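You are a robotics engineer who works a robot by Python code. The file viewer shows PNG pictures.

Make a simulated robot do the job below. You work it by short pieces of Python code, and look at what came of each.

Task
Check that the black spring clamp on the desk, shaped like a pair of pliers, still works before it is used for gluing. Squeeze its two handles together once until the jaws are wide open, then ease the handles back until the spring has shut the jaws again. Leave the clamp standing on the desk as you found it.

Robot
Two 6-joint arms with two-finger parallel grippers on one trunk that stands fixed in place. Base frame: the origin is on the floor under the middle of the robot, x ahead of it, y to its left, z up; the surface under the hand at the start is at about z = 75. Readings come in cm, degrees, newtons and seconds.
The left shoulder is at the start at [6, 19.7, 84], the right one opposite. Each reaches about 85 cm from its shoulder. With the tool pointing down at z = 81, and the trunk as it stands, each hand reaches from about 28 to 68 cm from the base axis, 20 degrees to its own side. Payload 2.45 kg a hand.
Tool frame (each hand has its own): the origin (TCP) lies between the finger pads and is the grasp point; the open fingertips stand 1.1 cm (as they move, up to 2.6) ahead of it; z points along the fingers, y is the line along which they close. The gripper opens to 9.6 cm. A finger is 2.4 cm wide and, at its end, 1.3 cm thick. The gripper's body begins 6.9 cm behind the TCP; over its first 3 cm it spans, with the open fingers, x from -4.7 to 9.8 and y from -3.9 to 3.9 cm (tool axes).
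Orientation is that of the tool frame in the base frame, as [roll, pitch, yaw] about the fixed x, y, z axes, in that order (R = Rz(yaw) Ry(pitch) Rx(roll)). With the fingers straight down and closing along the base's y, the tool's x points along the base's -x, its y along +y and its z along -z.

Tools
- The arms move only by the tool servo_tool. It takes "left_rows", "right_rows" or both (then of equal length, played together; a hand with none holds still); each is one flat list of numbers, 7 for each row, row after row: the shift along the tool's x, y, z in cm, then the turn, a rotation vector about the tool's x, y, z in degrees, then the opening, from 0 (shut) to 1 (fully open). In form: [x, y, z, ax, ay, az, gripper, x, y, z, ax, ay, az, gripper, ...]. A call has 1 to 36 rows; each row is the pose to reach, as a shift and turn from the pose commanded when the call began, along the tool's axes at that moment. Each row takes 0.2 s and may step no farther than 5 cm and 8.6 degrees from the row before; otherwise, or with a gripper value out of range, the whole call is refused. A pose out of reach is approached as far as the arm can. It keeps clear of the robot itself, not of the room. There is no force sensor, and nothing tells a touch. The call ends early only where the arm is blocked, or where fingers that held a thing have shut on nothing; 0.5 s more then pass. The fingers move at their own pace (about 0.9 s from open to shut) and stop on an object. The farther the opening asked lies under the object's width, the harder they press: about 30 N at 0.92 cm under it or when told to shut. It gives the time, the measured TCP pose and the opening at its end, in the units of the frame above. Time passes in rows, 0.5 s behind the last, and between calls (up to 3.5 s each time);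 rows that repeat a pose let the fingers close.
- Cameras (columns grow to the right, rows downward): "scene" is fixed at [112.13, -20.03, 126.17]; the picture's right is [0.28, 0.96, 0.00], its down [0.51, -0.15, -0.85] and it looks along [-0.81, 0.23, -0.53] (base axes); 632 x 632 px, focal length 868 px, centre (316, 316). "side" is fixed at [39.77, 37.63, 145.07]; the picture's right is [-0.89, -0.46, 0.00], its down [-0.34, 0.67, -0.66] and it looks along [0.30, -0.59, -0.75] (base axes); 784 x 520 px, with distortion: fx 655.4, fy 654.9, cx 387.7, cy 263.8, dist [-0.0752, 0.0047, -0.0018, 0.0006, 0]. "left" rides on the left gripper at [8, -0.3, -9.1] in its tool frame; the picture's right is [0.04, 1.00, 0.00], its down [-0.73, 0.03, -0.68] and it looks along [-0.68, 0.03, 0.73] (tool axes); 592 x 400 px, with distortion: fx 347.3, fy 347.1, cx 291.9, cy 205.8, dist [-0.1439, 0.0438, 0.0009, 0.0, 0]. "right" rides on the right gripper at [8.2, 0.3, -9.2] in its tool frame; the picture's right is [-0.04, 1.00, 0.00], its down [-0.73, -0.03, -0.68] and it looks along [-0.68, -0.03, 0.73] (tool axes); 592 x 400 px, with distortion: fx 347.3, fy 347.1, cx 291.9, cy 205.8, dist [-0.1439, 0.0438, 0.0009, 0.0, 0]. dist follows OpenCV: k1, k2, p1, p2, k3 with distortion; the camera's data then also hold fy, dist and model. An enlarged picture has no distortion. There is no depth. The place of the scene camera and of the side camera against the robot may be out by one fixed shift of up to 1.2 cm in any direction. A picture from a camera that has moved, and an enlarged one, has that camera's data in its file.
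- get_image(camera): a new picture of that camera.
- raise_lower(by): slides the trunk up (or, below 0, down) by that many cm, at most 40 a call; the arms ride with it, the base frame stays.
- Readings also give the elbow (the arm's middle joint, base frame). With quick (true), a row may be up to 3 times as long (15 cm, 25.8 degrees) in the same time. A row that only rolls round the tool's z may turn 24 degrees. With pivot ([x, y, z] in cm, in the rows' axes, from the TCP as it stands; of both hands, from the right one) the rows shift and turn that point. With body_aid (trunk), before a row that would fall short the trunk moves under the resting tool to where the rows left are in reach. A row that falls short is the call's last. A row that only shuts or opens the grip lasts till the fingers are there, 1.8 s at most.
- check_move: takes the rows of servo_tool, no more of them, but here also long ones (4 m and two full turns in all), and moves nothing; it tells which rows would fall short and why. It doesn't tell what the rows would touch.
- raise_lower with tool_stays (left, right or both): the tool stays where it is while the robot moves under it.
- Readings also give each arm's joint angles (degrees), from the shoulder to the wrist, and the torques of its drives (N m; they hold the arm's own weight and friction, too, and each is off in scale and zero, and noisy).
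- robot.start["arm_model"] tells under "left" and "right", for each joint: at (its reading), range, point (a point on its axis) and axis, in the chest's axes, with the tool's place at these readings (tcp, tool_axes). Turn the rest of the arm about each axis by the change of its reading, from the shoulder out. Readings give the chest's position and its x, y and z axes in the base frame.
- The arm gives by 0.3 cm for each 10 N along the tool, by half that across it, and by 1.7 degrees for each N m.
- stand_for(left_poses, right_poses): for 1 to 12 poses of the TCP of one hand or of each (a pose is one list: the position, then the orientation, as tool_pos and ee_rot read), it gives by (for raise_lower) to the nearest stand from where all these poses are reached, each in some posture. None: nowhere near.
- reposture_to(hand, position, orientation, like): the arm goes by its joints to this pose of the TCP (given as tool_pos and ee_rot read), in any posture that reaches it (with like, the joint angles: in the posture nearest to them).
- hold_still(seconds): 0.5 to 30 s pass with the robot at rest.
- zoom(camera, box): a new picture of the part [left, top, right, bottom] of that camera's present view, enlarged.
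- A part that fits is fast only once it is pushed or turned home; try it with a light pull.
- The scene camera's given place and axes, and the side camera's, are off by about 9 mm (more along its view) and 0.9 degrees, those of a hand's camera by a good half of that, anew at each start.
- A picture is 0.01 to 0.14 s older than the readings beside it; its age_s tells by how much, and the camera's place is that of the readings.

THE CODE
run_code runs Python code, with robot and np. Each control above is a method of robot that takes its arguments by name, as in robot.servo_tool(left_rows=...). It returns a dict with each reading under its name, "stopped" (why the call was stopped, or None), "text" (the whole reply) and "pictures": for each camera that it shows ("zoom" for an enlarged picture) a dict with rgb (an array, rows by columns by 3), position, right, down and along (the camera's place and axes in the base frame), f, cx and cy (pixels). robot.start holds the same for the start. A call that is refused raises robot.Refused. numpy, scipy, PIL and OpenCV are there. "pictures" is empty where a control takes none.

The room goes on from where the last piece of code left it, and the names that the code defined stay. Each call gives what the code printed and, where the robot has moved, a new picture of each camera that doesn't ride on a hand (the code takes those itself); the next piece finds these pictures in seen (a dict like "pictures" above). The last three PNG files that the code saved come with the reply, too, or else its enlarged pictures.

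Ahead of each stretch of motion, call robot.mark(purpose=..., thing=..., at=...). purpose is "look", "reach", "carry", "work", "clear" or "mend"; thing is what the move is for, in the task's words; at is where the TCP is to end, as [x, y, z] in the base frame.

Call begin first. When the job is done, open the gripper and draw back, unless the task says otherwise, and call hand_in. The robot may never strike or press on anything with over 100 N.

Request:
begin()

```text
The code runs in /workdir/runs/start0.
clock: 0.0
left_tool_pos: [48.03, 21.48, 97.51]
left_ee_rot: [180.0, 0.0, -180.0]
left_width: 9.6
left_joint angles: [-14.2, 20.0, 0.0, 68.8, -19.5, 96.0, 13.0]
left_joint torques: [-4.13, -11.76, -0.45, -6.28, 0.11, 0.08, -0.04]
left_elbow: [20.2, 26.67, 113.71]
right_tool_pos: [56.54, -22.12, 98.06]
right_ee_rot: [180.0, 0.0, 179.9]
right_width: 9.58
right_joint angles: [-11.5, 46.0, 0.0, 21.2, -21.8, 115.2, 2.5]
right_joint torques: [-6.22, -16.53, 0.09, -5.3, 0.14, -0.13, -0.13]
right_elbow: [32.05, -22.11, 105.31]
trunk travel left (down, up): [-31.5, 27.5]
chest position: [0.1, 0.02, 83.96]
chest axes: [[1.0, -0.0002, -0.0007], [0.0002, 1.0, 0.0], [0.0007, 0.0, 1.0]]
at 0 s; pictures: scene, side
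```

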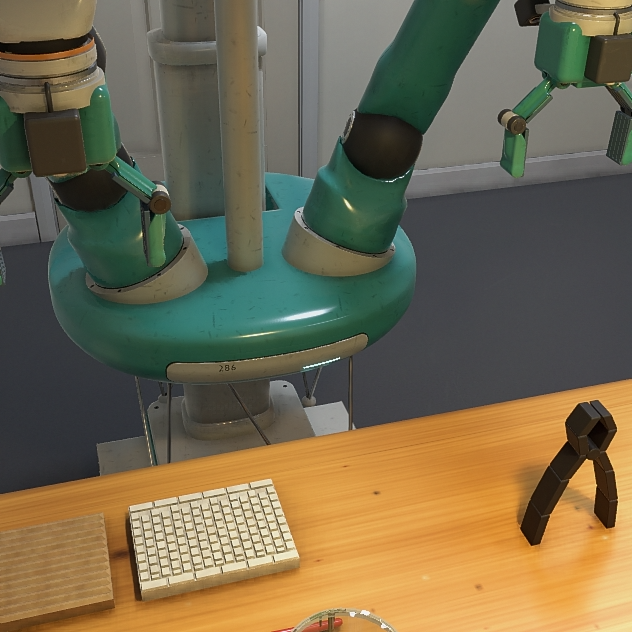

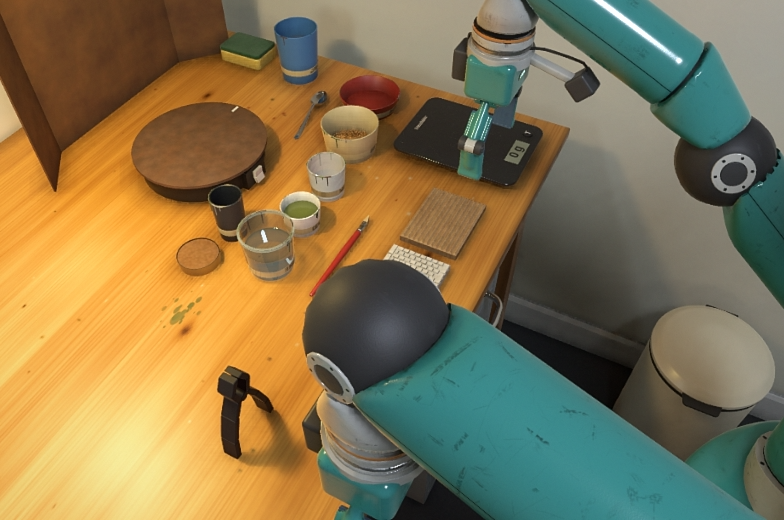

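```python
from PIL import Image
import json
print(robot.start.keys())
print(robot.start['arm_model'])
z1=robot.zoom(camera='scene',box=[480,385,632,560])
z2=robot.zoom(camera='side',box=[185,350,305,470])
l=robot.get_image(camera='left')
for n,r in (('z1',z1),('z2',z2),('l',l)):
    for k,p in r['pictures'].items():
        print(n,k,{a:b for a,b in p.items() if a!='rgb'},p['rgb'].shape)
        Image.fromarray(p['rgb']).save(n+'.png')
```

```text
dict_keys(['stopped', 'text', 'clock', 'left_tool_pos', 'left_ee_rot', 'left_width', 'left_joint angles', 'left_joint torques', 'left_elbow', 'right_tool_pos', 'right_ee_rot', 'right_width', 'right_joint angles', 'right_joint torques', 'right_elbow', 'trunk travel left (down, up)', 'chest position', 'chest axes', 'pictures', 'arm_model'])
{'left': {'at': [-14.23, 19.98, 0.0, 68.75, -19.53, 95.99, 12.97], 'range': [[-129.0, 129.0], [-84.0, 118.0], [0.0, 0.0], [2.0, 147.0], [-164.0, 164.0], [-115.0, 115.0], [-172.0, 172.0]], 'point': [[5.95, 14.3, -14.7], [5.94, 19.72, 0.15], [9.26, 22.16, 9.31], [20.24, 26.68, 29.83], [29.01, 25.88, 34.12], [47.8, 21.55, 36.17], [47.81, 21.55, 29.17]], 'axis': [[-0.0007, 0.3429, 0.9394], [0.246, 0.9106, -0.3322], [0.0, 0.0, 0.0], [0.246, 0.9106, -0.3322], [-0.969, 0.2232, -0.1058], [0.2245, 0.9745, 0.0003], [-0.0014, 0.0001, 1.0]], 'slides': [False, False, False, False, False, False, False], 'tcp': [47.83, 21.55, 14.01], 'tool_axes': [[-1.0, 0.0, -0.0014], [0.0, 1.0, 0.0], [0.0014, -0.0001, -1.0]]}, 'right': {'at': [-11.48, 45.98, 0.0, 21.24, -21.77, 115.24, 2.54], 'range': [[-129.0, 129.0], [-84.0, 118.0], [0.0, 0.0], [2.0, 147.0], [-164.0, 164.0], [-115.0, 115.0], [-172.0, 172.0]], 'point': [[5.95, -14.3, -14.7], [5.94, -19.72, 0.15], [13.02, -20.76, 7.21], [31.94, -21.86, 21.44], [38.83, -22.88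, 28.32], [56.35, -22.11, 36.61], [56.36, -22.11, 29.61]], 'axis': [[0.0007, 0.3429, -0.9394], [-0.1992, 0.9206, 0.3359], [0.0, 0.0, 0.0], [-0.1992, 0.9206, 0.3359], [0.9033, 0.0395, 0.4273], [-0.044, 0.999, 0.0006], [0.0009, 0.0007, -1.0]], 'slides': [False, False, False, False, False, False, False], 'tcp': [56.37, -22.1, 14.44], 'tool_axes': [[-1.0, 0.0002, -0.0009], [0.0002, 1.0, 0.0007], [0.0009, 0.0007, -1.0]]}}
z1 zoom {'position': array([112.13, -20.03, 126.17]), 'right': array([0.2761, 0.9611, 0.    ]), 'down': array([ 0.5094, -0.1463, -0.848 ]), 'along': array([-0.815 ,  0.2342, -0.53  ]), 'f': 3135.5, 'cx': -509.2, 'cy': -249.2, 'age_s': 0.05} (632, 632, 3)
z2 zoom {'position': array([ 39.77,  37.63, 145.07]), 'right': array([-0.8893, -0.4574,  0.    ]), 'down': array([-0.3435,  0.668 , -0.6601]), 'along': array([ 0.3019, -0.5871, -0.7511]), 'f': 2762.5, 'cx': 1001.3, 'cy': -365.1, 'age_s': 0.05} (521, 784, 3)
l left {'position': array([ 39.81,  21.18, 106.71]), 'right': array([-3.920e-02,  9.992e-01, -1.000e-04]), 'down': array([0.733 , 0.0288, 0.6797]), 'along': array([ 0.6792,  0.0266, -0.7335]), 'f': 347.3, 'cx': 291.9, 'cy': 205.8, 'fy': 347.1, 'dist': array([-0.1439,  0.0438,  0.0009,  0.    ,  0.    ]), 'model': 'radial', 'age_s': 0.037} (400, 592, 3)
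at 0 s; pictures: z1.png, z2.png, l.png
```

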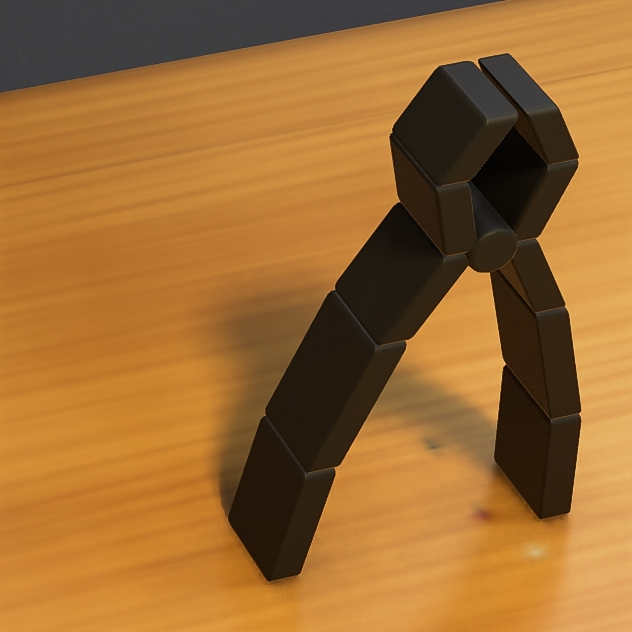

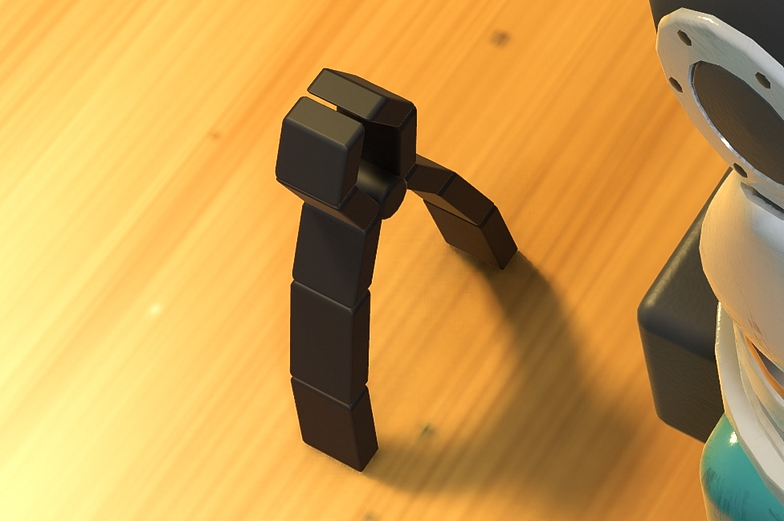

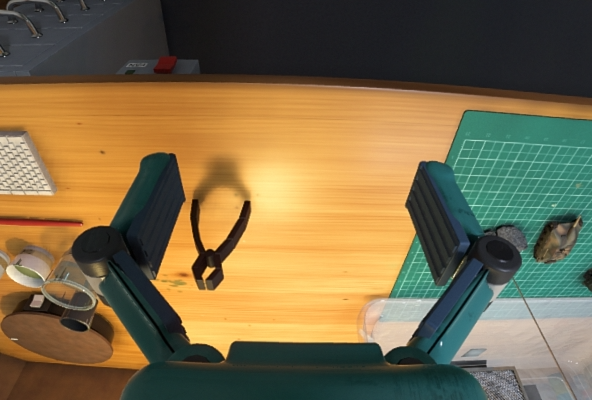

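```python
z3=robot.zoom(camera='left',box=[170,190,275,300])
r=robot.get_image(camera='right')
for n,rr in (('z3',z3),('r',r)):
    for k,p in rr['pictures'].items():
        print(n,k,{a:b for a,b in p.items() if a!='rgb'},p['rgb'].shape)
        Image.fromarray(p['rgb']).save(n+'.png')
```

```text
z3 zoom {'position': array([ 39.81,  21.18, 106.71]), 'right': array([-3.920e-02,  9.992e-01, -1.000e-04]), 'down': array([0.733 , 0.0288, 0.6797]), 'along': array([ 0.6792,  0.0266, -0.7335]), 'f': 1226.5, 'cx': 547.1, 'cy': 56.9, 'age_s': 0.037} (399, 592, 3)
r right {'position': array([ 48.38, -21.84, 107.33]), 'right': array([3.980e-02, 9.992e-01, 2.000e-04]), 'down': array([ 0.734 , -0.0294,  0.6785]), 'along': array([ 0.6779, -0.0269, -0.7346]), 'f': 347.3, 'cx': 291.9, 'cy': 205.8, 'fy': 347.1, 'dist': array([-0.1439,  0.0438,  0.0009,  0.    ,  0.    ]), 'model': 'radial', 'age_s': 0.04} (400, 592, 3)
at 0 s; pictures: z3.png, r.png
```

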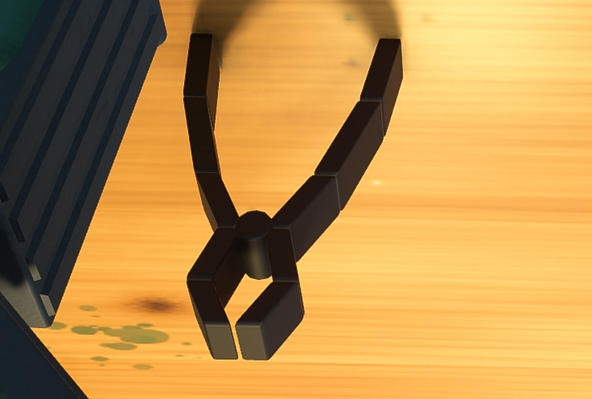

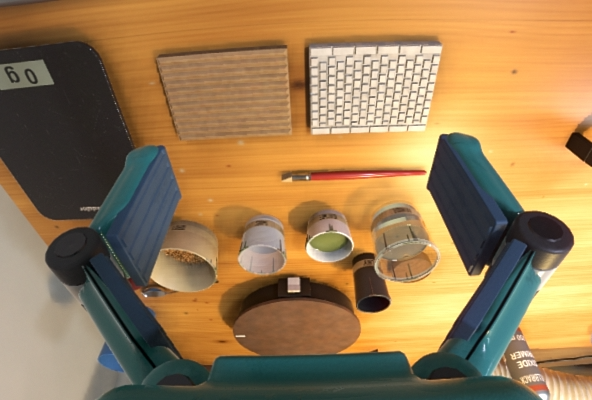

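```python
P1=z1['pictures']['zoom'];P2=z2['pictures']['zoom'];P3=z3['pictures']['zoom']
def ray(p,u,v):
    d=np.array(p['along'])+np.array(p['right'])*(u-p['cx'])/p['f']+np.array(p['down'])*(v-p['cy'])/p['f']
    return np.array(p['position'],float),d/np.linalg.norm(d)
def tri(obs):
    A=np.zeros((3,3));b=np.zeros(3);rs=[ray(*o) for o in obs]
    for o,d in rs:
        M=np.eye(3)-np.outer(d,d);A+=M;b+=M@o
    x=np.linalg.solve(A,b)
    return x.round(2),[round(float(np.linalg.norm(np.cross(x-o,d))),2) for o,d in rs]
def onz(p,u,v,z):
    o,d=ray(p,u,v);return (o+d*(z-o[2])/d[2]).round(2)
def proj(p,X):
    d=np.array(X)-p['position'];z=d@p['along']
    return np.array([p['cx']+p['f']*(d@p['right'])/z,p['cy']+p['f']*(d@p['down'])/z])
print('-y foot back outer',tri([(P1,229,521),(P2,517,250),(P3,191,34)]))
print('+y foot back inner',tri([(P1,494,463),(P2,378,451),(P3,379,39)]))
print('+y foot back outer',tri([(P2,361,472),(P3,401,39)]))
print('-y foot back inner',tri([(P2,502,269),(P3,212,34)]))
print('+y foot front outer',tri([(P1,570,513),(P2,302,441)]))
print('pivot back',tri([(P2,394,198),(P3,254,224)]))
for z in (74.5,75,75.5):
  print(z)
  for n,p,pts in (('scene',P1,[(229,521),(268,581),(299,574),(494,463),(539,518),(570,513)]),('side',P2,[(302,441),(361,472),(378,451),(502,269),(517,250)]),('left',P3,[(191,34),(212,34),(379,39),(401,39)])):
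    print(n,[list(map(float,onz(p,u,v,z)[:2])) for u,v in pts])
```

```text
-y foot back outer (array([69.06,  9.65, 74.91]), [0.36, 0.47, 0.35])
+y foot back inner (array([69.03, 16.29, 74.86]), [0.35, 0.48, 0.29])
+y foot back outer (array([70.12, 16.83, 73.39]), [0.2, 0.2])
-y foot back inner (array([70.27,  9.88, 73.2 ]), [0.2, 0.2])
+y foot front outer (array([71.11, 16.9 , 75.25]), [0.37, 0.37])
pivot back (array([70.02, 13.01, 82.25]), [0.21, 0.21])
74.5
scene [[68.4, 9.68], [70.24, 9.67], [70.25, 10.42], [68.44, 16.33], [70.23, 16.38], [70.29, 17.13]]
side [[71.68, 16.96], [69.74, 16.95], [69.69, 16.26], [69.78, 10.18], [69.73, 9.49]]
left [[69.03, 9.78], [69.0, 10.52], [69.01, 16.38], [68.98, 17.16]]
75
scene [[68.82, 9.39], [70.65, 9.38], [70.65, 10.12], [68.87, 15.98], [70.63, 16.03], [70.69, 16.77]]
side [[71.46, 17.11], [69.53, 17.1], [69.47, 16.41], [69.56, 10.37], [69.52, 9.68]]
left [[68.58, 9.96], [68.55, 10.69], [68.55, 16.46], [68.52, 17.22]]
75.5
scene [[69.24, 9.11], [71.05, 9.09], [71.06, 9.83], [69.29, 15.62], [71.04, 15.68], [71.1, 16.41]]
side [[71.23, 17.25], [69.32, 17.25], [69.26, 16.56], [69.35, 10.57], [69.31, 9.88]]
left [[68.12, 10.14], [68.09, 10.85], [68.1, 16.53], [68.07, 17.28]]
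at 0 s; pictures: none, as the robot has not moved
```

```python
def onx(p,u,v,x):
    o,d=ray(p,u,v);return (o+d*(x-o[0])/d[0]).round(2)
pts={'L foot out':(268,581),'L foot in':(299,574),'L k1 out':(305,472),'L k1 in':(336,466),'L k2 out':(376,345),'L k2 in':(407,339),'L top out':(444,256),'pivot':(493,250),
'R foot out':(570,513),'R k1 out':(581,413),'R k2 out':(567,307),'R top out':(537,239),'jaw L out':(438,185),'jaw R out':(579,160),'tip L':(487,119),'tip L in':(517,117),'tip R':(559,109),'tip R in':(526,113)}
for k,(u,v) in pts.items(): print(k,onx(P1,u,v,70.67))
print()
pts={'L foot out':(191,34),'L k1 out':(183,96),'L k2 out':(195,173),'L top':(214,229),'R foot out':(401,39),'R k1 out':(382,100),'R k2 out':(337,175),'R top':(291,228),'pivot':(254,224),'jawL':(187,278),'jawR':(298,281),'tipL':(205,323),'tipR':(262,322)}
for k,(u,v) in pts.items(): print(k,onx(P3,u,v,68.55))
zs=robot.zoom(camera='scene',box=[470,0,632,190])
Image.fromarray(zs['pictures']['zoom']['rgb']).save('a.png')
zs=robot.zoom(camera='side',box=[420,0,620,200])
Image.fromarray(zs['pictures']['zoom']['rgb']).save('b.png')
zs=robot.zoom(camera='left',box=[380,140,560,320])
Image.fromarray(zs['pictures']['zoom']['rgb']).save('c.png')
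```

```text
L foot out [70.67  9.37 75.03]
L foot in [70.67 10.11 75.02]
L k1 out [70.67  9.77 78.16]
L k1 in [70.67 10.51 78.13]
L k2 out [70.67 10.9  81.46]
L k2 in [70.67 11.62 81.44]
L top out [70.67 12.09 83.58]
pivot [70.67 13.24 83.47]
R foot out [70.67 16.79 74.97]
R k1 out [70.67 16.42 78.09]
R k2 out [70.67 15.39 81.38]
R top out [70.67 14.25 83.52]
jaw L out [70.67 11.6  85.56]
jaw R out [70.67 14.82 85.47]
tip L [70.67 12.42 87.06]
tip L in [70.67 13.11 86.96]
tip R [70.67 14.06 86.95]
tip R in [70.67 13.3  87.02]

L foot out [68.55  9.97 75.03]
L k1 out [68.55 10.35 78.07]
L k2 out [68.55 11.44 81.4 ]
L top [68.55 12.45 83.58]
R foot out [68.55 17.22 74.97]
R k1 out [68.55 16.85 78.  ]
R k2 out [68.55 15.79 81.33]
R top [68.55 14.7  83.47]
pivot [68.55 13.59 83.35]
jawL [68.55 12.04 85.37]
jawR [68.55 15.19 85.38]
tipL [68.55 12.86 86.88]
tipR [68.55 14.41 86.8 ]
at 0 s; pictures: a.png, b.png, c.png
```

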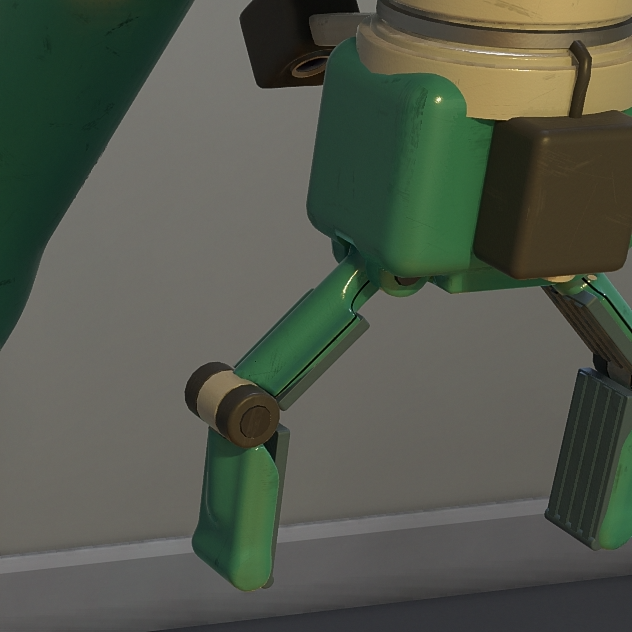

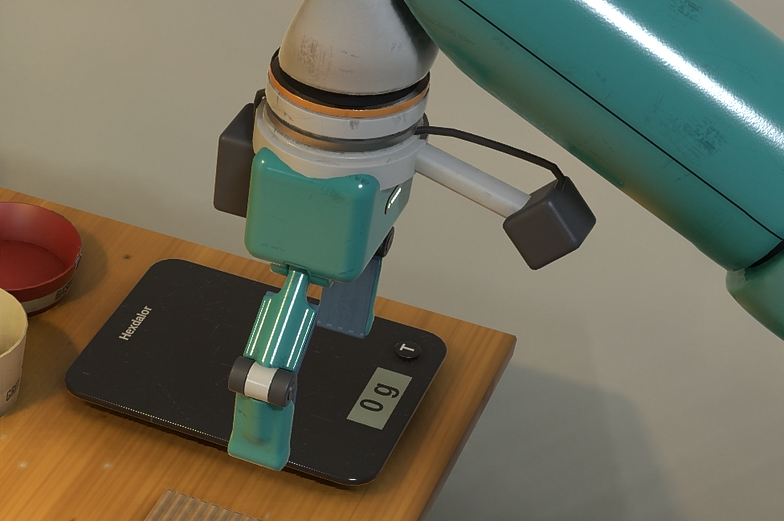

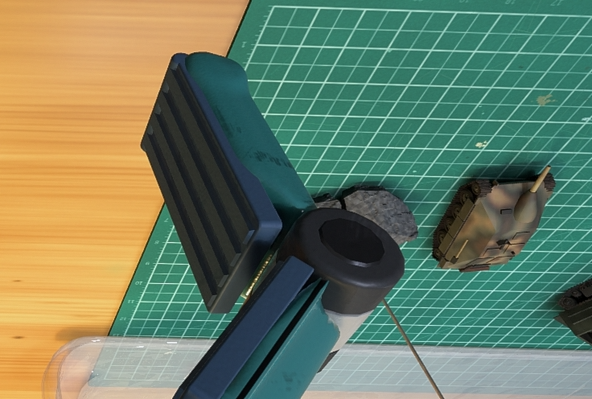

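```python
from scipy.spatial.transform import Rotation as Rot
import cv2
A=robot.zoom(camera='scene',box=[470,0,632,190])['pictures']['zoom']
B=robot.zoom(camera='side',box=[420,0,620,200])['pictures']['zoom']
C=robot.zoom(camera='scene',box=[0,60,230,290])['pictures']['zoom']
FL=robot.zoom(camera='left',box=[60,140,240,300])['pictures']['zoom']
FR=robot.zoom(camera='left',box=[370,145,550,305])['pictures']['zoom']
Image.fromarray(C['rgb']).save('a.png')
def bright(p,g=0.6,s=2):
    im=(255*(p['rgb']/255.)**g).astype(np.uint8)
    return Image.fromarray(cv2.resize(im,None,fx=s,fy=s,interpolation=cv2.INTER_CUBIC))
bright(FL).save('b.png');bright(FR).save('c.png')
def ony(p,u,v,y):
    o,d=ray(p,u,v);return (o+d*(y-o[1])/d[1]).round(2)
TL=np.array(robot.start['left_tool_pos']);TR=np.array(robot.start['right_tool_pos'])
for k,(u,v) in {'link top':(358,262),'knuckle':(231,403),'tip':(232,570),'tip in':(250,575),'tipR in':(570,532),'padR top':(607,382)}.items(): print(k,onx(A,u,v,48.03)-TL)
for k,(u,v,y) in {'cam low':(535,269,1.6),'cam back':(567,247,1.6),'cam front':(503,225,1.6),'box low':(214,208,2),'body low -x':(246,252,3.7),'body low +x':(355,280,3.7),'tip -x':(228,455,6),'tip +x':(285,470,6)}.items(): print(k,ony(B,u,v,TR[1]+y)-TR)
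```

```text
link top [ 0.   -2.7   6.93]
knuckle [ 0.   -5.78  3.55]
tip [ 0.   -5.14 -1.09]
tip in [ 0.   -4.59 -1.29]
tipR in [ 0.    5.04 -1.15]
padR top [0.   5.29 3.05]
cam low [-8.37  1.6   8.51]
cam back [-9.34  1.6   9.83]
cam front [-6.75  1.6  10.03]
box low [5.16 2.   7.51]
body low -x [2.94 3.7  7.05]
body low +x [-1.82  3.7   7.2 ]
tip -x [ 1.99  6.   -1.82]
tip +x [-0.7   6.   -1.62]
at 0 s; pictures: a.png, b.png, c.png
```

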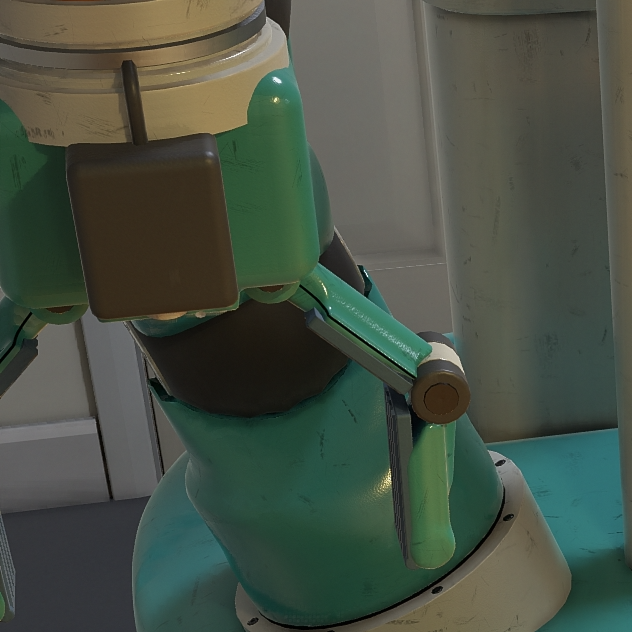

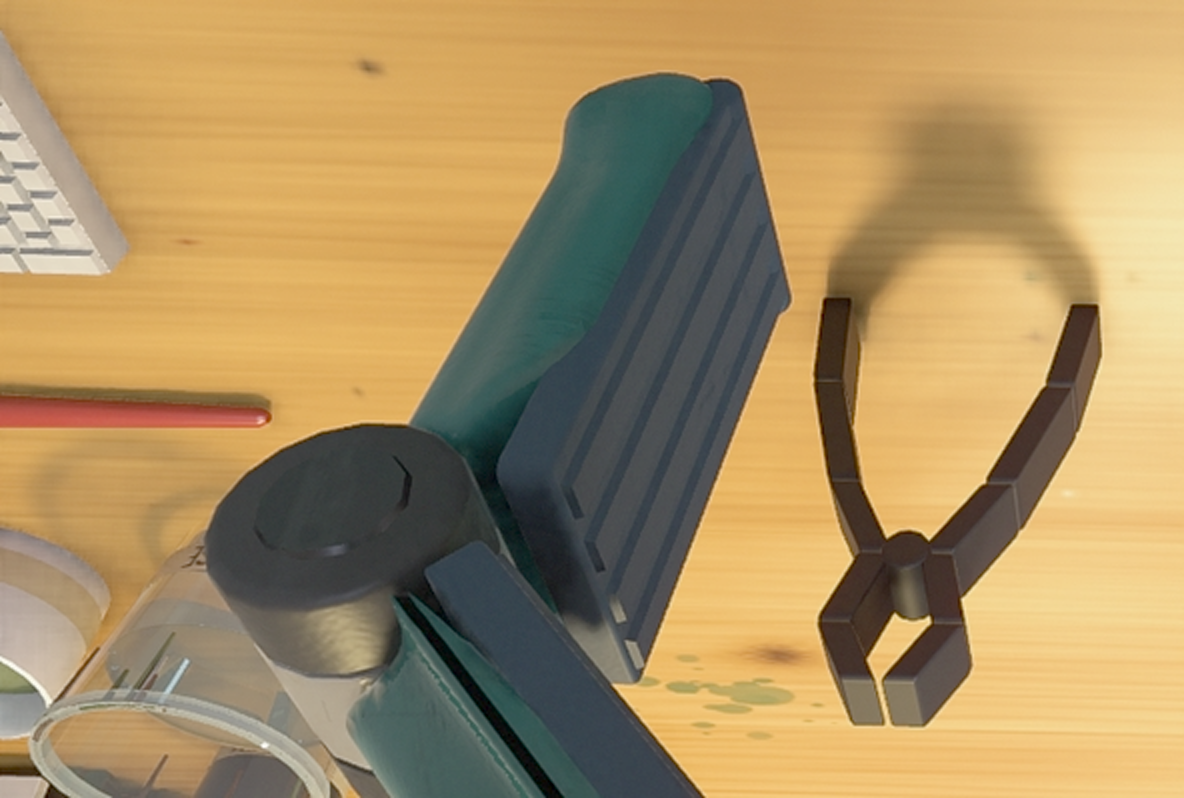

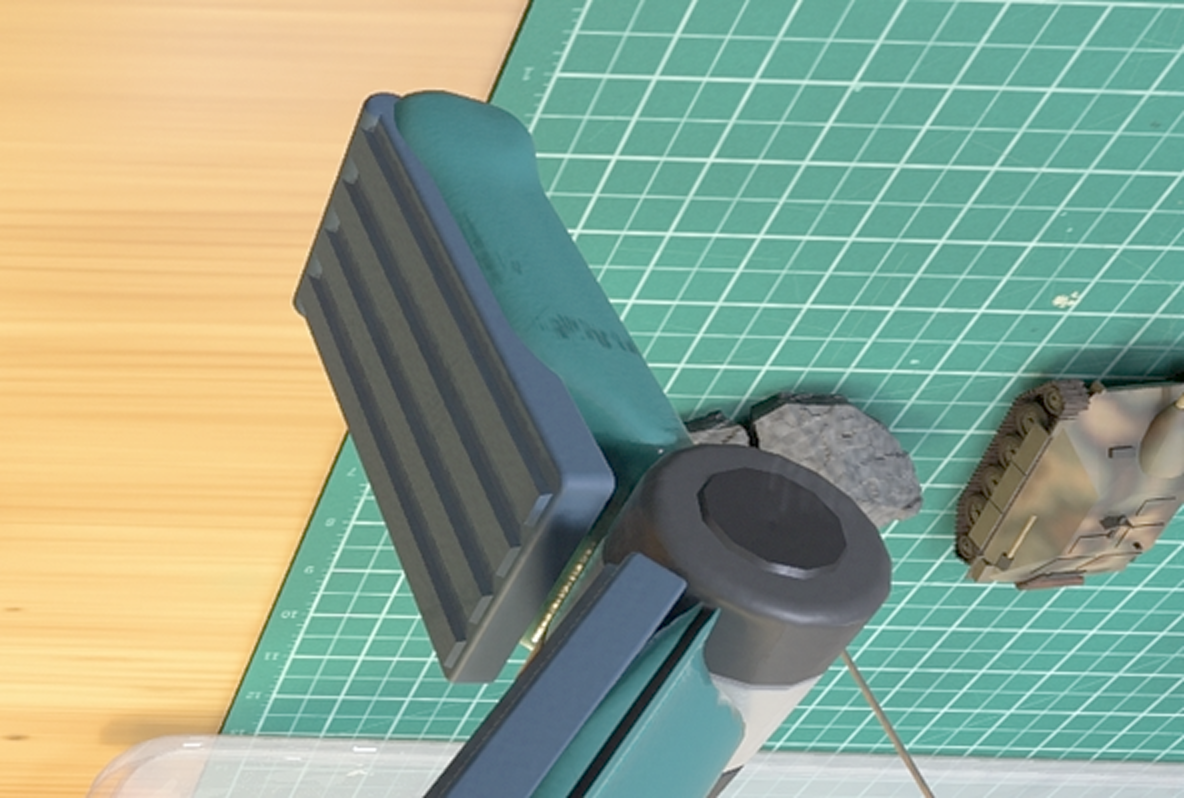

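```python
def Rtilt(a,yaw=0):
    a=np.radians(a)
    M=np.array([[-np.cos(a),0,-np.sin(a)],[0,1,0],[np.sin(a),0,-np.cos(a)]]).T
    return Rot.from_euler('z',yaw,degrees=True)*Rot.from_matrix(M)
cmd_p=TL.copy();cmd_R=Rot.from_euler('xyz',robot.start['left_ee_rot'],degrees=True)
def rows_for(poses):
    out=[]
    for p,R,g in poses:
        out+=list(cmd_R.inv().apply(np.array(p)-cmd_p))+list((cmd_R.inv()*R).as_rotvec(degrees=True))+[g]
    return [float(x) for x in out]
def line(p1,R1,g0,g1,n):
    rv=(cmd_R.inv()*R1).as_rotvec();ps=[]
    for i in range(1,n+1):
        s=i/n;s=s*s*(3-2*s)
        ps.append((cmd_p+(np.array(p1)-cmd_p)*s,cmd_R*Rot.from_rotvec(rv*s),g0+(g1-g0)*s))
    return ps
def go(poses):
    global cmd_p,cmd_R
    r=robot.servo_tool(left_rows=rows_for(poses))
    cmd_p=np.array(poses[-1][0],float);cmd_R=poses[-1][1]
    print({k:r[k] for k in r if k.startswith('left') or k in('stopped','clock','chest position')})
    return r
R45=Rtilt(45);zt=R45.apply([0,0,1])
grasp=np.array([69.1,13.5,78.4]);pre=grasp-5.5*zt
ps=line(pre,R45,1,1,11)
print(pre,robot.check_move(left_rows=rows_for(ps+[(grasp,R45,1)]))['text'])
```

```text
[65.2109127 13.5       82.2890873] every row is in reach
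at 0 s; pictures: scene, side
```

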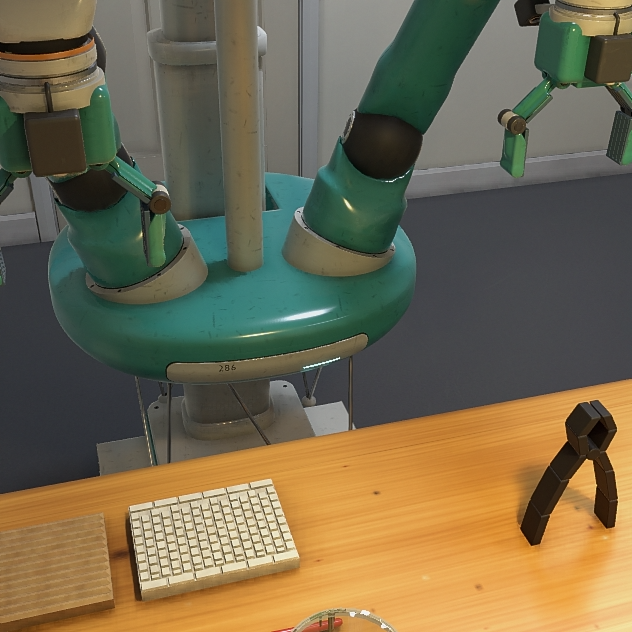

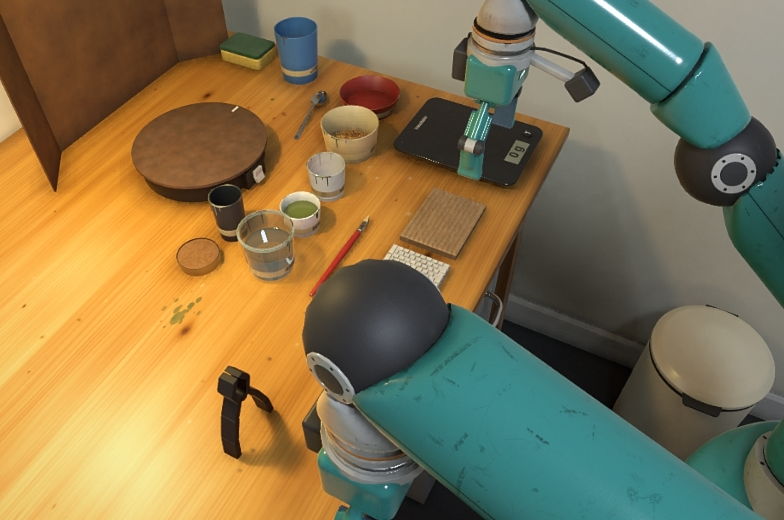

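```python
robot.mark(purpose='reach',thing='black spring clamp handles',at=[float(x) for x in pre])
r1=go(ps)
L1=robot.get_image(camera='left')['pictures']['left']
bright(L1,0.7).save('a.png')
S1=robot.zoom(camera='scene',box=[420,360,632,572])['pictures']['zoom']
bright(S1,0.7,1.5).save('b.png')
print({a:b for a,b in L1.items() if a!='rgb'})
```

```text
{'stopped': None, 'clock': 3.2, 'left_tool_pos': [64.99, 13.61, 82.69], 'left_ee_rot': [-179.7, 44.8, -179.8], 'left_width': 9.6, 'left_joint angles': [-14.0, 31.1, 0.0, 98.0, -73.0, 25.1, 67.6], 'left_joint torques': [-4.25, -15.47, -0.37, -7.14, -0.22, -0.27, -0.02], 'left_elbow': [26.14, 24.18, 110.72], "left joints allow a turn about the tool's z of": [240.0, -100.0], 'chest position': [0.1, 0.02, 83.96]}
{'position': array([52.97, 13.08, 83.36]), 'right': array([-0.0283,  0.9991, -0.031 ]), 'down': array([0.0453, 0.0322, 0.9984]), 'along': array([ 0.9986,  0.0268, -0.0462]), 'f': 347.3, 'cx': 291.9, 'cy': 205.8, 'fy': 347.1, 'dist': array([-0.1439,  0.0438,  0.0009,  0.    ,  0.    ]), 'model': 'radial', 'age_s': 0.027}
at 3 s; pictures: scene, side, a.png, b.png
```

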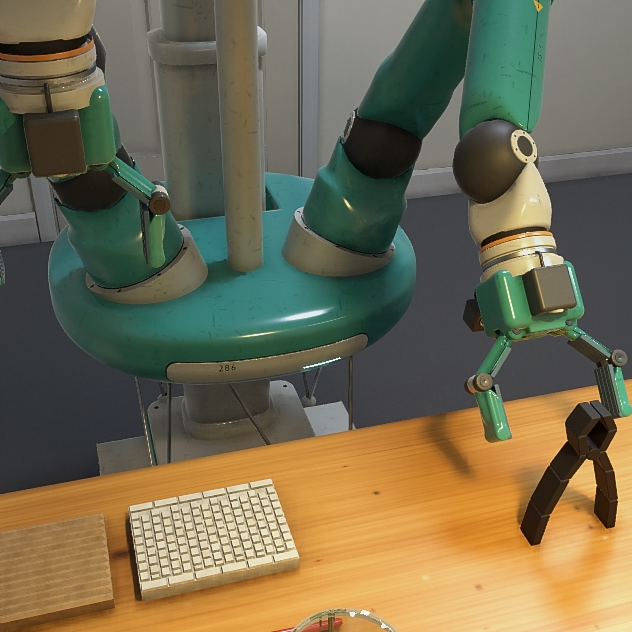

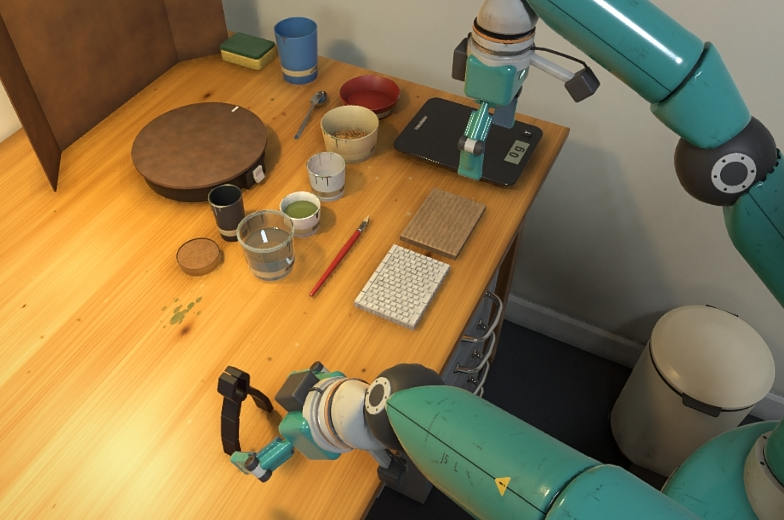

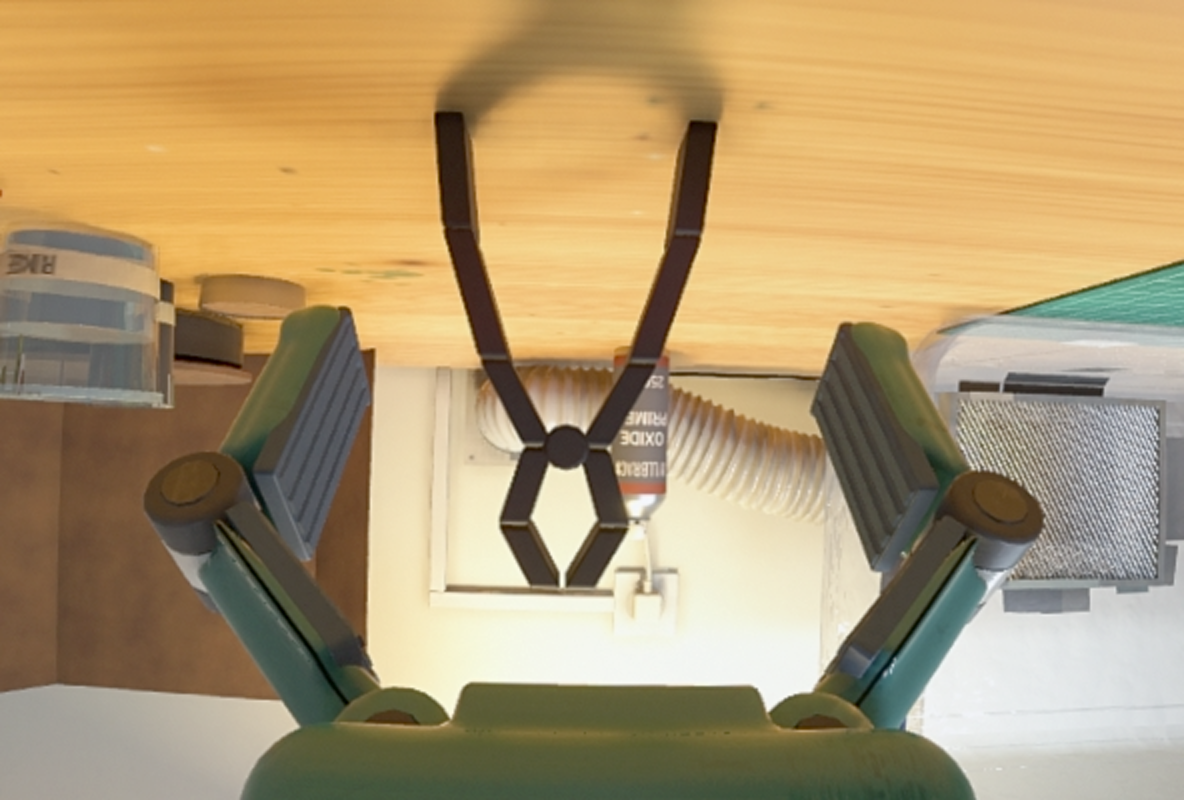

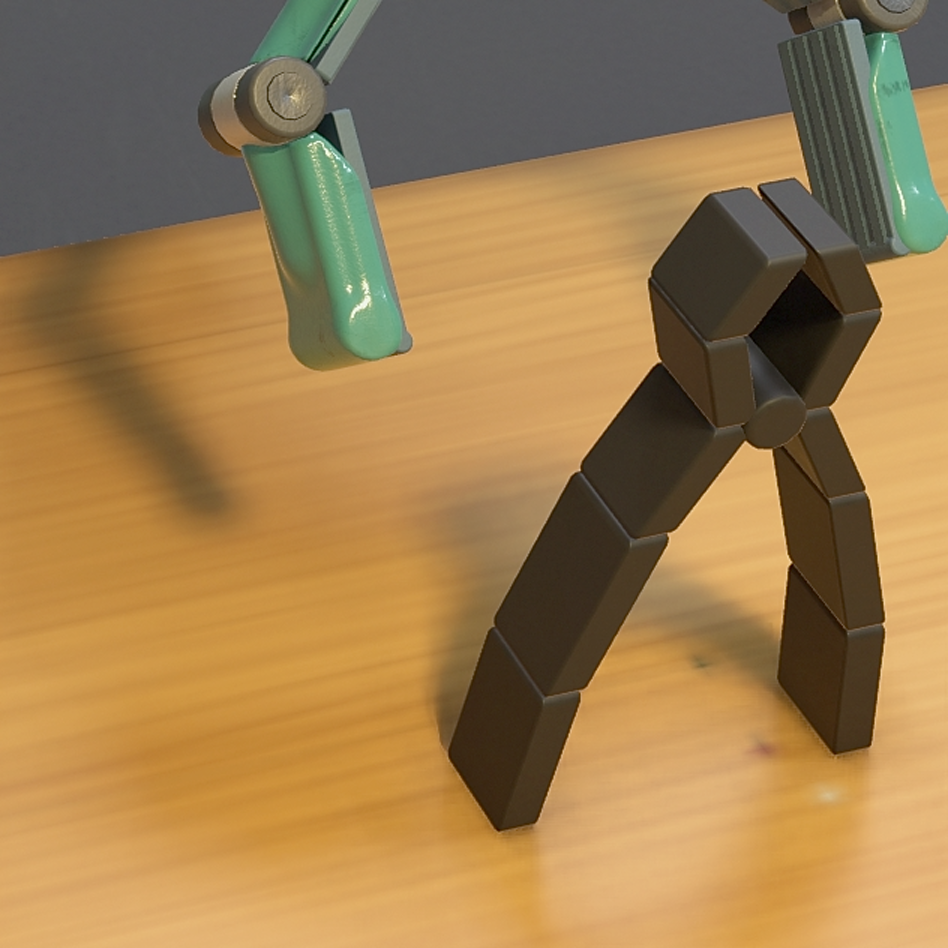

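```python
Z4=robot.zoom(camera='left',box=[200,45,380,185])['pictures']['zoom']
Z5=robot.zoom(camera='left',box=[200,170,380,305])['pictures']['zoom']
Z6=robot.zoom(camera='side',box=[195,355,365,490])['pictures']['zoom']
bright(Z4,0.7).save('a.png');bright(Z5,0.7).save('b.png');bright(Z6,0.7,1.5).save('c.png')
print({a:b for a,b in Z4.items() if a!='rgb'})
# fingers in the hand camera, in tool frame (start pose)
R0=Rot.from_euler('xyz',robot.start['left_ee_rot'],degrees=True)
for n,p,y,pp in (('L',FL,-4.8,[(742,85),(793,303),(640,682),(545,490)]),('R',FR,4.8,[(365,99),(293,303),(445,680),(562,485)])):
    print(n,[R0.inv().apply(ony(p,u/2,v/2,TL[1]+y)-TL).round(2) for u,v in pp])
for n,p,pp in (('L',FL,[(742,85),(332,502)]),('R',FR,[(365,99),(774,521)])):
    print(n,[R0.inv().apply(onx(p,u/2,v/2,TL[0]-1.2)-TL).round(2) for u,v in pp])
for n,p,pp in (('L',FL,[(793,303),(640,682)]),('R',FR,[(293,303),(445,680)])):
    print(n,[R0.inv().apply(onx(p,u/2,v/2,TL[0]+1.2)-TL).round(2) for u,v in pp])
```

```text
{'position': array([52.97, 13.08, 83.36]), 'right': array([-0.0283,  0.9991, -0.031 ]), 'down': array([0.0453, 0.0322, 0.9984]), 'along': array([ 0.9986,  0.0268, -0.0462]), 'f': 941.5, 'cx': 301.4, 'cy': 455.2, 'age_s': 0.027}
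L [array([-0.01, -4.8 ,  2.62]), array([-2.6 , -4.8 ,  2.65]), array([-2.17, -4.8 , -2.11]), array([ 0.21, -4.8 , -2.29])]
R [array([0.92, 4.8 , 1.3 ]), array([-1.29,  4.8 ,  1.28]), array([-1.06,  4.8 , -2.84]), array([ 1.06,  4.8 , -2.88])]
L [array([ 1.2 , -4.14,  0.88]), array([ 1.2 , -5.37, -3.27])]
R [array([1.2 , 4.61, 0.9 ]), array([ 1.2 ,  5.87, -3.24])]
L [array([-1.2 , -4.22,  1.11]), array([-1.2 , -4.38, -2.77])]
R [array([-1.2 ,  4.75,  1.17]), array([-1.2 ,  4.88, -2.75])]
at 3 s; pictures: a.png, b.png, c.png
```

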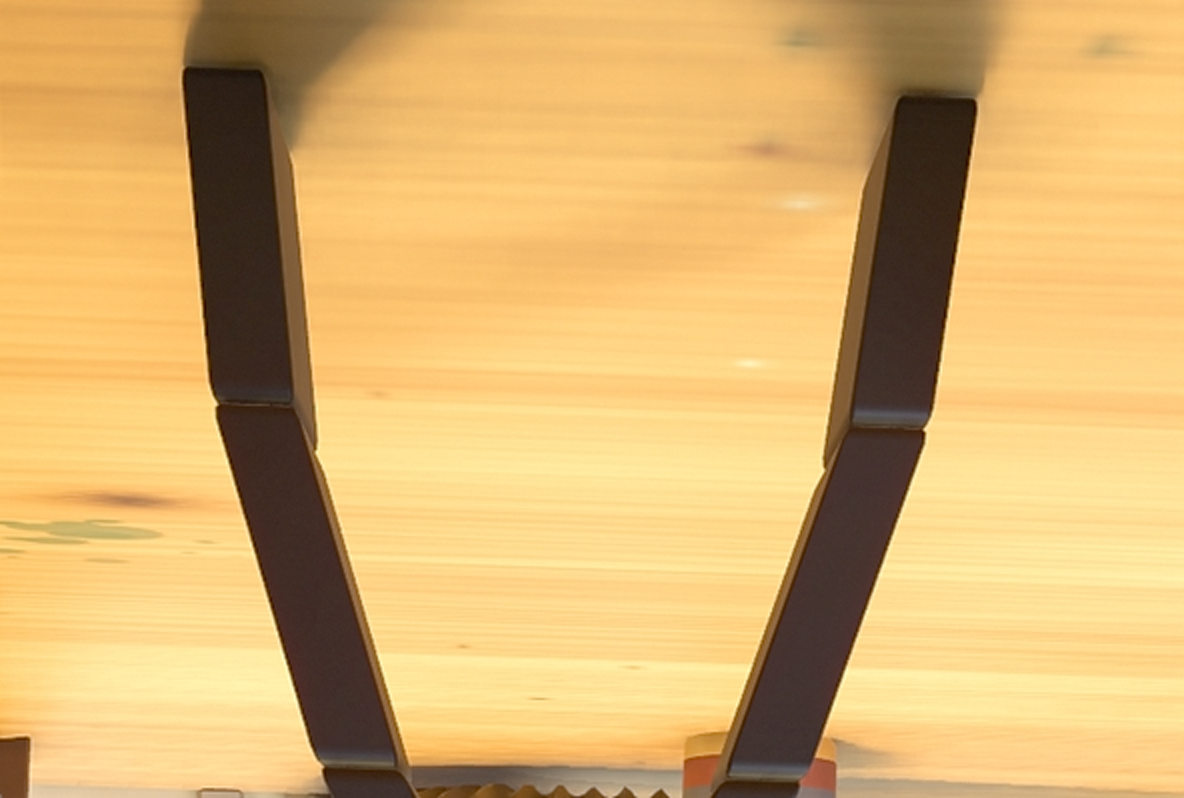

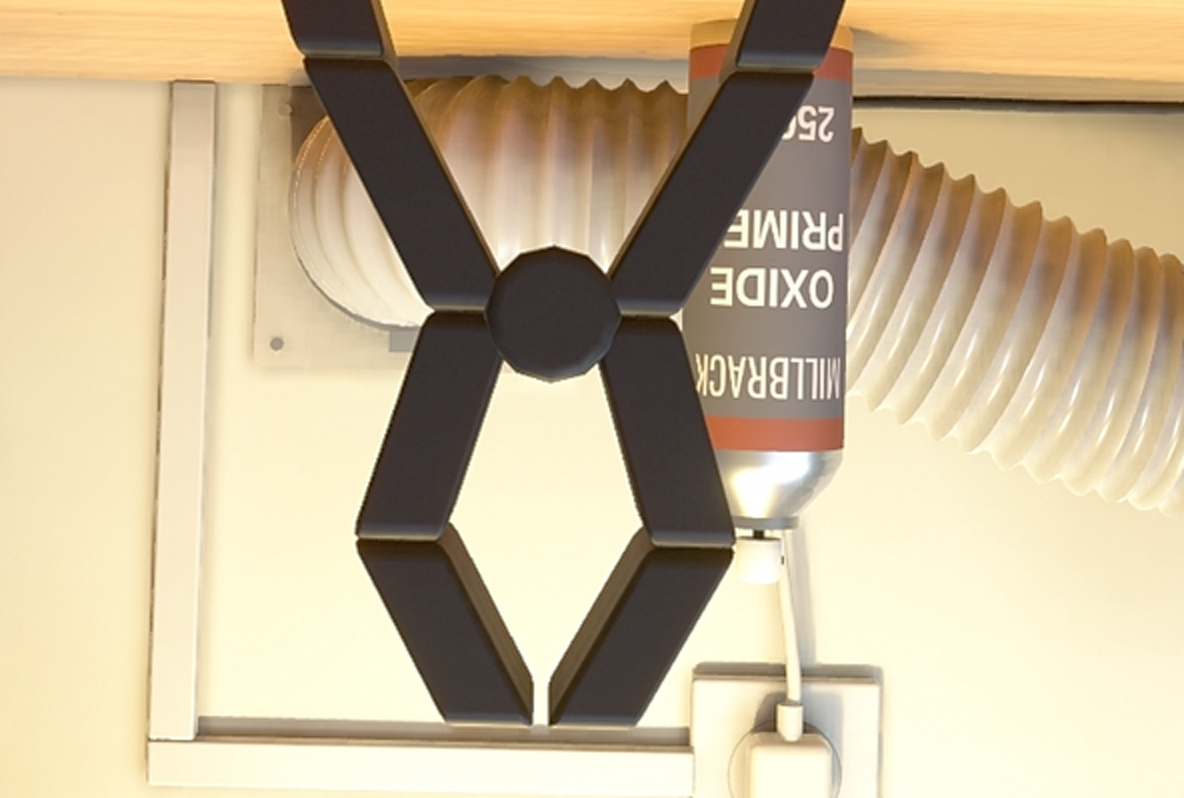

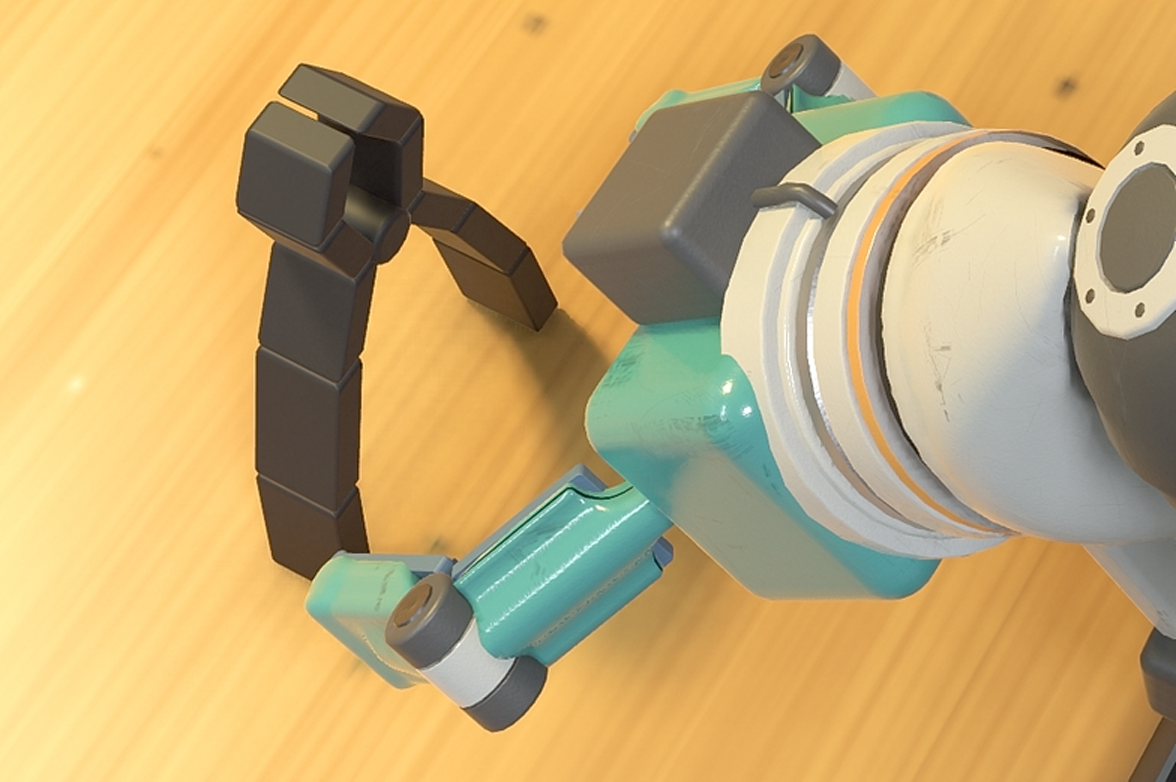

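```python
from scipy.optimize import least_squares
T1=np.array(r1['left_tool_pos']);Rm1=Rot.from_euler('xyz',r1['left_ee_rot'],degrees=True)
RR=Rot.from_euler('xyz',robot.start['right_ee_rot'],degrees=True)
poses={0:(TL,R0),1:(T1,Rm1),'r':(TR,RR)}
# obs: (camtype, pic, handpose, point, u, v); clamp point: ('c',level,sx,sy,inner) ; finger: ('f',pose,kind,sx,sy)
O=[]
def add(ct,p,hp,s,lst):
    for pt,u,v in lst:O.append((ct,p,hp,pt,u/s,v/s))
add('scene',P1,None,1,[(('c',0,-1,-1,0),228,521),(('c',0,1,-1,0),268,582),(('c',0,1,-1,1),300,575),(('c',0,-1,1,1),494,463),(('c',0,1,1,1),539,519),(('c',0,1,1,0),571,514),
 (('c',1,1,-1,0),305,472),(('c',1,-1,-1,0),263,416),(('c',1,1,1,0),582,413),(('c',2,1,-1,0),376,345),(('c',2,-1,-1,0),333,289),(('c',2,1,1,0),567,307),(('c',3,1,-1,0),438,185),(('c',3,1,1,0),580,160),(('c',3,-1,-1,0),390,133)])
add('side',P2,None,1,[(('c',0,1,1,0),302,441),(('c',0,-1,1,0),361,472),(('c',0,-1,1,1),378,451),(('c',0,-1,-1,1),502,270),(('c',0,-1,-1,0),518,250),(('c',1,1,1,0),290,376),(('c',1,-1,1,0),351,406),(('c',2,1,1,0),291,280),(('c',2,-1,1,0),354,309),(('c',3,1,1,0),275,179),(('c',3,-1,1,0),340,209)])
add('hand',P3,0,1,[(('c',0,-1,-1,0),191,33),(('c',0,-1,-1,1),212,33),(('c',0,-1,1,1),379,38),(('c',0,-1,1,0),401,39),(('c',1,-1,-1,0),183,96),(('c',1,-1,1,0),382,100),(('c',2,-1,-1,0),195,173),(('c',2,-1,1,0),337,175),(('c',3,-1,-1,0),187,278),(('c',3,-1,1,0),299,281)])
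add('hand',Z4,1,2,[(('c',0,-1,-1,0),182,66),(('c',0,-1,-1,1),263,69),(('c',0,-1,1,1),897,96),(('c',0,-1,1,0),978,99),(('c',1,-1,-1,0),213,403),(('c',1,-1,-1,1),292,405),(('c',1,-1,1,1),850,427),(('c',1,-1,1,0),929,429),(('c',2,-1,-1,0),318,766),(('c',2,-1,1,0),805,782),(('c',0,1,-1,1),294,162),(('c',0,1,1,1),864,186)])
add('hand',Z5,1,2,[(('c',3,-1,-1,0),354,539),(('c',3,-1,1,0),737,547)])
add('hand',FL,0,2,[(('f',0,'tip',1,-1),742,85),(('f',0,'tip',-1,-1),793,303),(('f',0,'kn',1,-1),332,502)])
add('hand',FR,0,2,[(('f',0,'tip',1,1),365,99),(('f',0,'tip',-1,1),293,303),(('f',0,'kn',1,1),774,521)])
add('scene',S1,None,1.5,[(('f',1,'kn',-1,-1),290,97),(('f',1,'tip',-1,-1),412,346),(('f',1,'tip',-1,1),893,252)])
add('scene',A,None,1,[(('f',0,'kn',-1,-1),255,421),(('f',0,'tip',-1,1),594,549),(('f',0,'tip',1,1),545,516)])
add('scene',C,None,1,[(('f','r','kn',-1,1),442,399)])
add('side',Z6,None,1.5,[(('f',1,'kn',-1,1),414,605),(('f',1,'kn',-1,-1),785,61)])
names=['x','y','z','yaw','hd','th','w0','w1','w2','w3','h1','h2','h3','tx','ty','tz','kx','ky','kz']
x0=np.array([69.6,13.4,75,0,.92,.74,3.68,3.29,2.21,1.6,3.1,6.4,10.5,1.15,4.8,1.1,1.3,5.9,-3.4]+[0]*18,float)
sig=np.array([5,5,1,10]+[1]*9+[.07,.07,.08,.4,.5,.5]+[.3]*3+[.35]*3+([.55]*3+[.55]*3)*2)
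def campose(x,ct,p,hp):
    i={'hand':19,'scene':25,'side':31}[ct];dt=x[i:i+3];dr=x[i+3:i+6]
    if ct=='hand': dt=poses[hp][1].apply(dt);dr=poses[hp][1].apply(dr)
    Q=Rot.from_rotvec(dr,degrees=True);q=dict(p)
    q['position']=p['position']+dt
    for k in('right','down','along'):q[k]=Q.apply(np.array(p[k]))
    return q
def point(x,pt):
    if pt[0]=='c':
        _,lv,sx,sy,inn=pt
        return x[:3]+Rot.from_euler('z',x[3],degrees=True).apply([sx*x[4],sy*(x[6+lv]-inn*x[5]),0 if lv==0 else x[9+lv]])
    _,hp,kind,sx,sy=pt;v=x[13:16] if kind=='tip' else x[16:19]
    return poses[hp][0]+poses[hp][1].apply(v*[sx,sy,1])
def res(x):
    r=[]
    for ct,p,hp,pt,u,v in O:
        q=campose(x,ct,p,hp);X=point(x,pt);d=(X-q['position'])@q['along']
        s=0.04 if (ct=='hand' or pt[0]=='c') else 0.08
        r+=list((proj(q,X)-[u,v])*d/q['f']/s)
    return np.r_[r,(x-x0)/sig]
sol=least_squares(res,x0,loss='soft_l1');X=sol.x
sd=np.sqrt(np.diag(np.linalg.inv(sol.jac.T@sol.jac)))
for n,a,b in zip(names,X,sd):print(n,round(a,2),'+-',round(b,2))
print(X[19:].round(2).reshape(3,6),np.sqrt(np.mean(sol.fun**2)),np.abs(sol.fun).max())
```

```text
x 70.11 +- 0.09
y 12.85 +- 0.02
z 74.95 +- 0.06
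yaw -0.16 +- 0.22
hd 0.94 +- 0.01
th 0.77 +- 0.02
w0 3.75 +- 0.02
w1 3.37 +- 0.02
w2 2.26 +- 0.02
w3 1.65 +- 0.02
h1 3.16 +- 0.03
h2 6.54 +- 0.04
h3 10.68 +- 0.05
tx 1.2 +- 0.03
ty 4.86 +- 0.03
tz 1.07 +- 0.08
kx 1.39 +- 0.07
ky 6.15 +- 0.05
kz -3.62 +- 0.11
[[ 0.94 -0.21 -0.83  0.05 -0.79  0.36]
 [ 0.3  -0.99  0.68  0.3  -0.46 -0.18]
 [-0.02  0.23  0.3  -0.34  0.26 -0.43]] 0.8513318916928054 3.2578463587354665
at 3 s; pictures: none, as the robot has not moved
```

```python
cmd_p=T1.copy();cmd_R=Rm1
RG=Rtilt(45,-0.1);zt=RG.apply([0,0,1])
grasp=np.array([69.5,12.85,78.45])
ps=line(grasp,RG,1,1,7)
gs=[1,1,1,1,0.955,0.91,0.865]
ps=[(p,R,g) for (p,R,_),g in zip(ps,gs)]
robot.mark(purpose='reach',thing='black spring clamp handles',at=[float(x) for x in grasp])
r2=go(ps)
L2=robot.get_image(camera='left')['pictures']['left']
Z7=robot.zoom(camera='left',box=[140,80,450,290])['pictures']['zoom']
bright(Z7,0.7).save('a.png')
S2=robot.zoom(camera='scene',box=[440,380,632,572])['pictures']['zoom']
bright(S2,0.7,1.5).save('b.png')
D2=robot.zoom(camera='side',box=[185,355,355,490])['pictures']['zoom']
bright(D2,0.7,1.5).save('c.png')
```

```text
{'stopped': None, 'clock': 5.0, 'left_tool_pos': [69.54, 12.73, 78.57], 'left_ee_rot': [180.0, 45.3, 179.9], 'left_width': 8.31, 'left_joint angles': [-11.8, 41.2, 0.0, 88.9, -76.9, 23.2, 69.9], 'left_joint torques': [-5.42, -17.57, -0.06, -6.65, -0.44, -0.35, 0.05], 'left_elbow': [30.16, 22.83, 107.37], "left joints allow a turn about the tool's z of": [240.0, -100.0], 'chest position': [0.11, 0.02, 83.96]}
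at 5 s; pictures: scene, side, a.png, b.png, c.png
```

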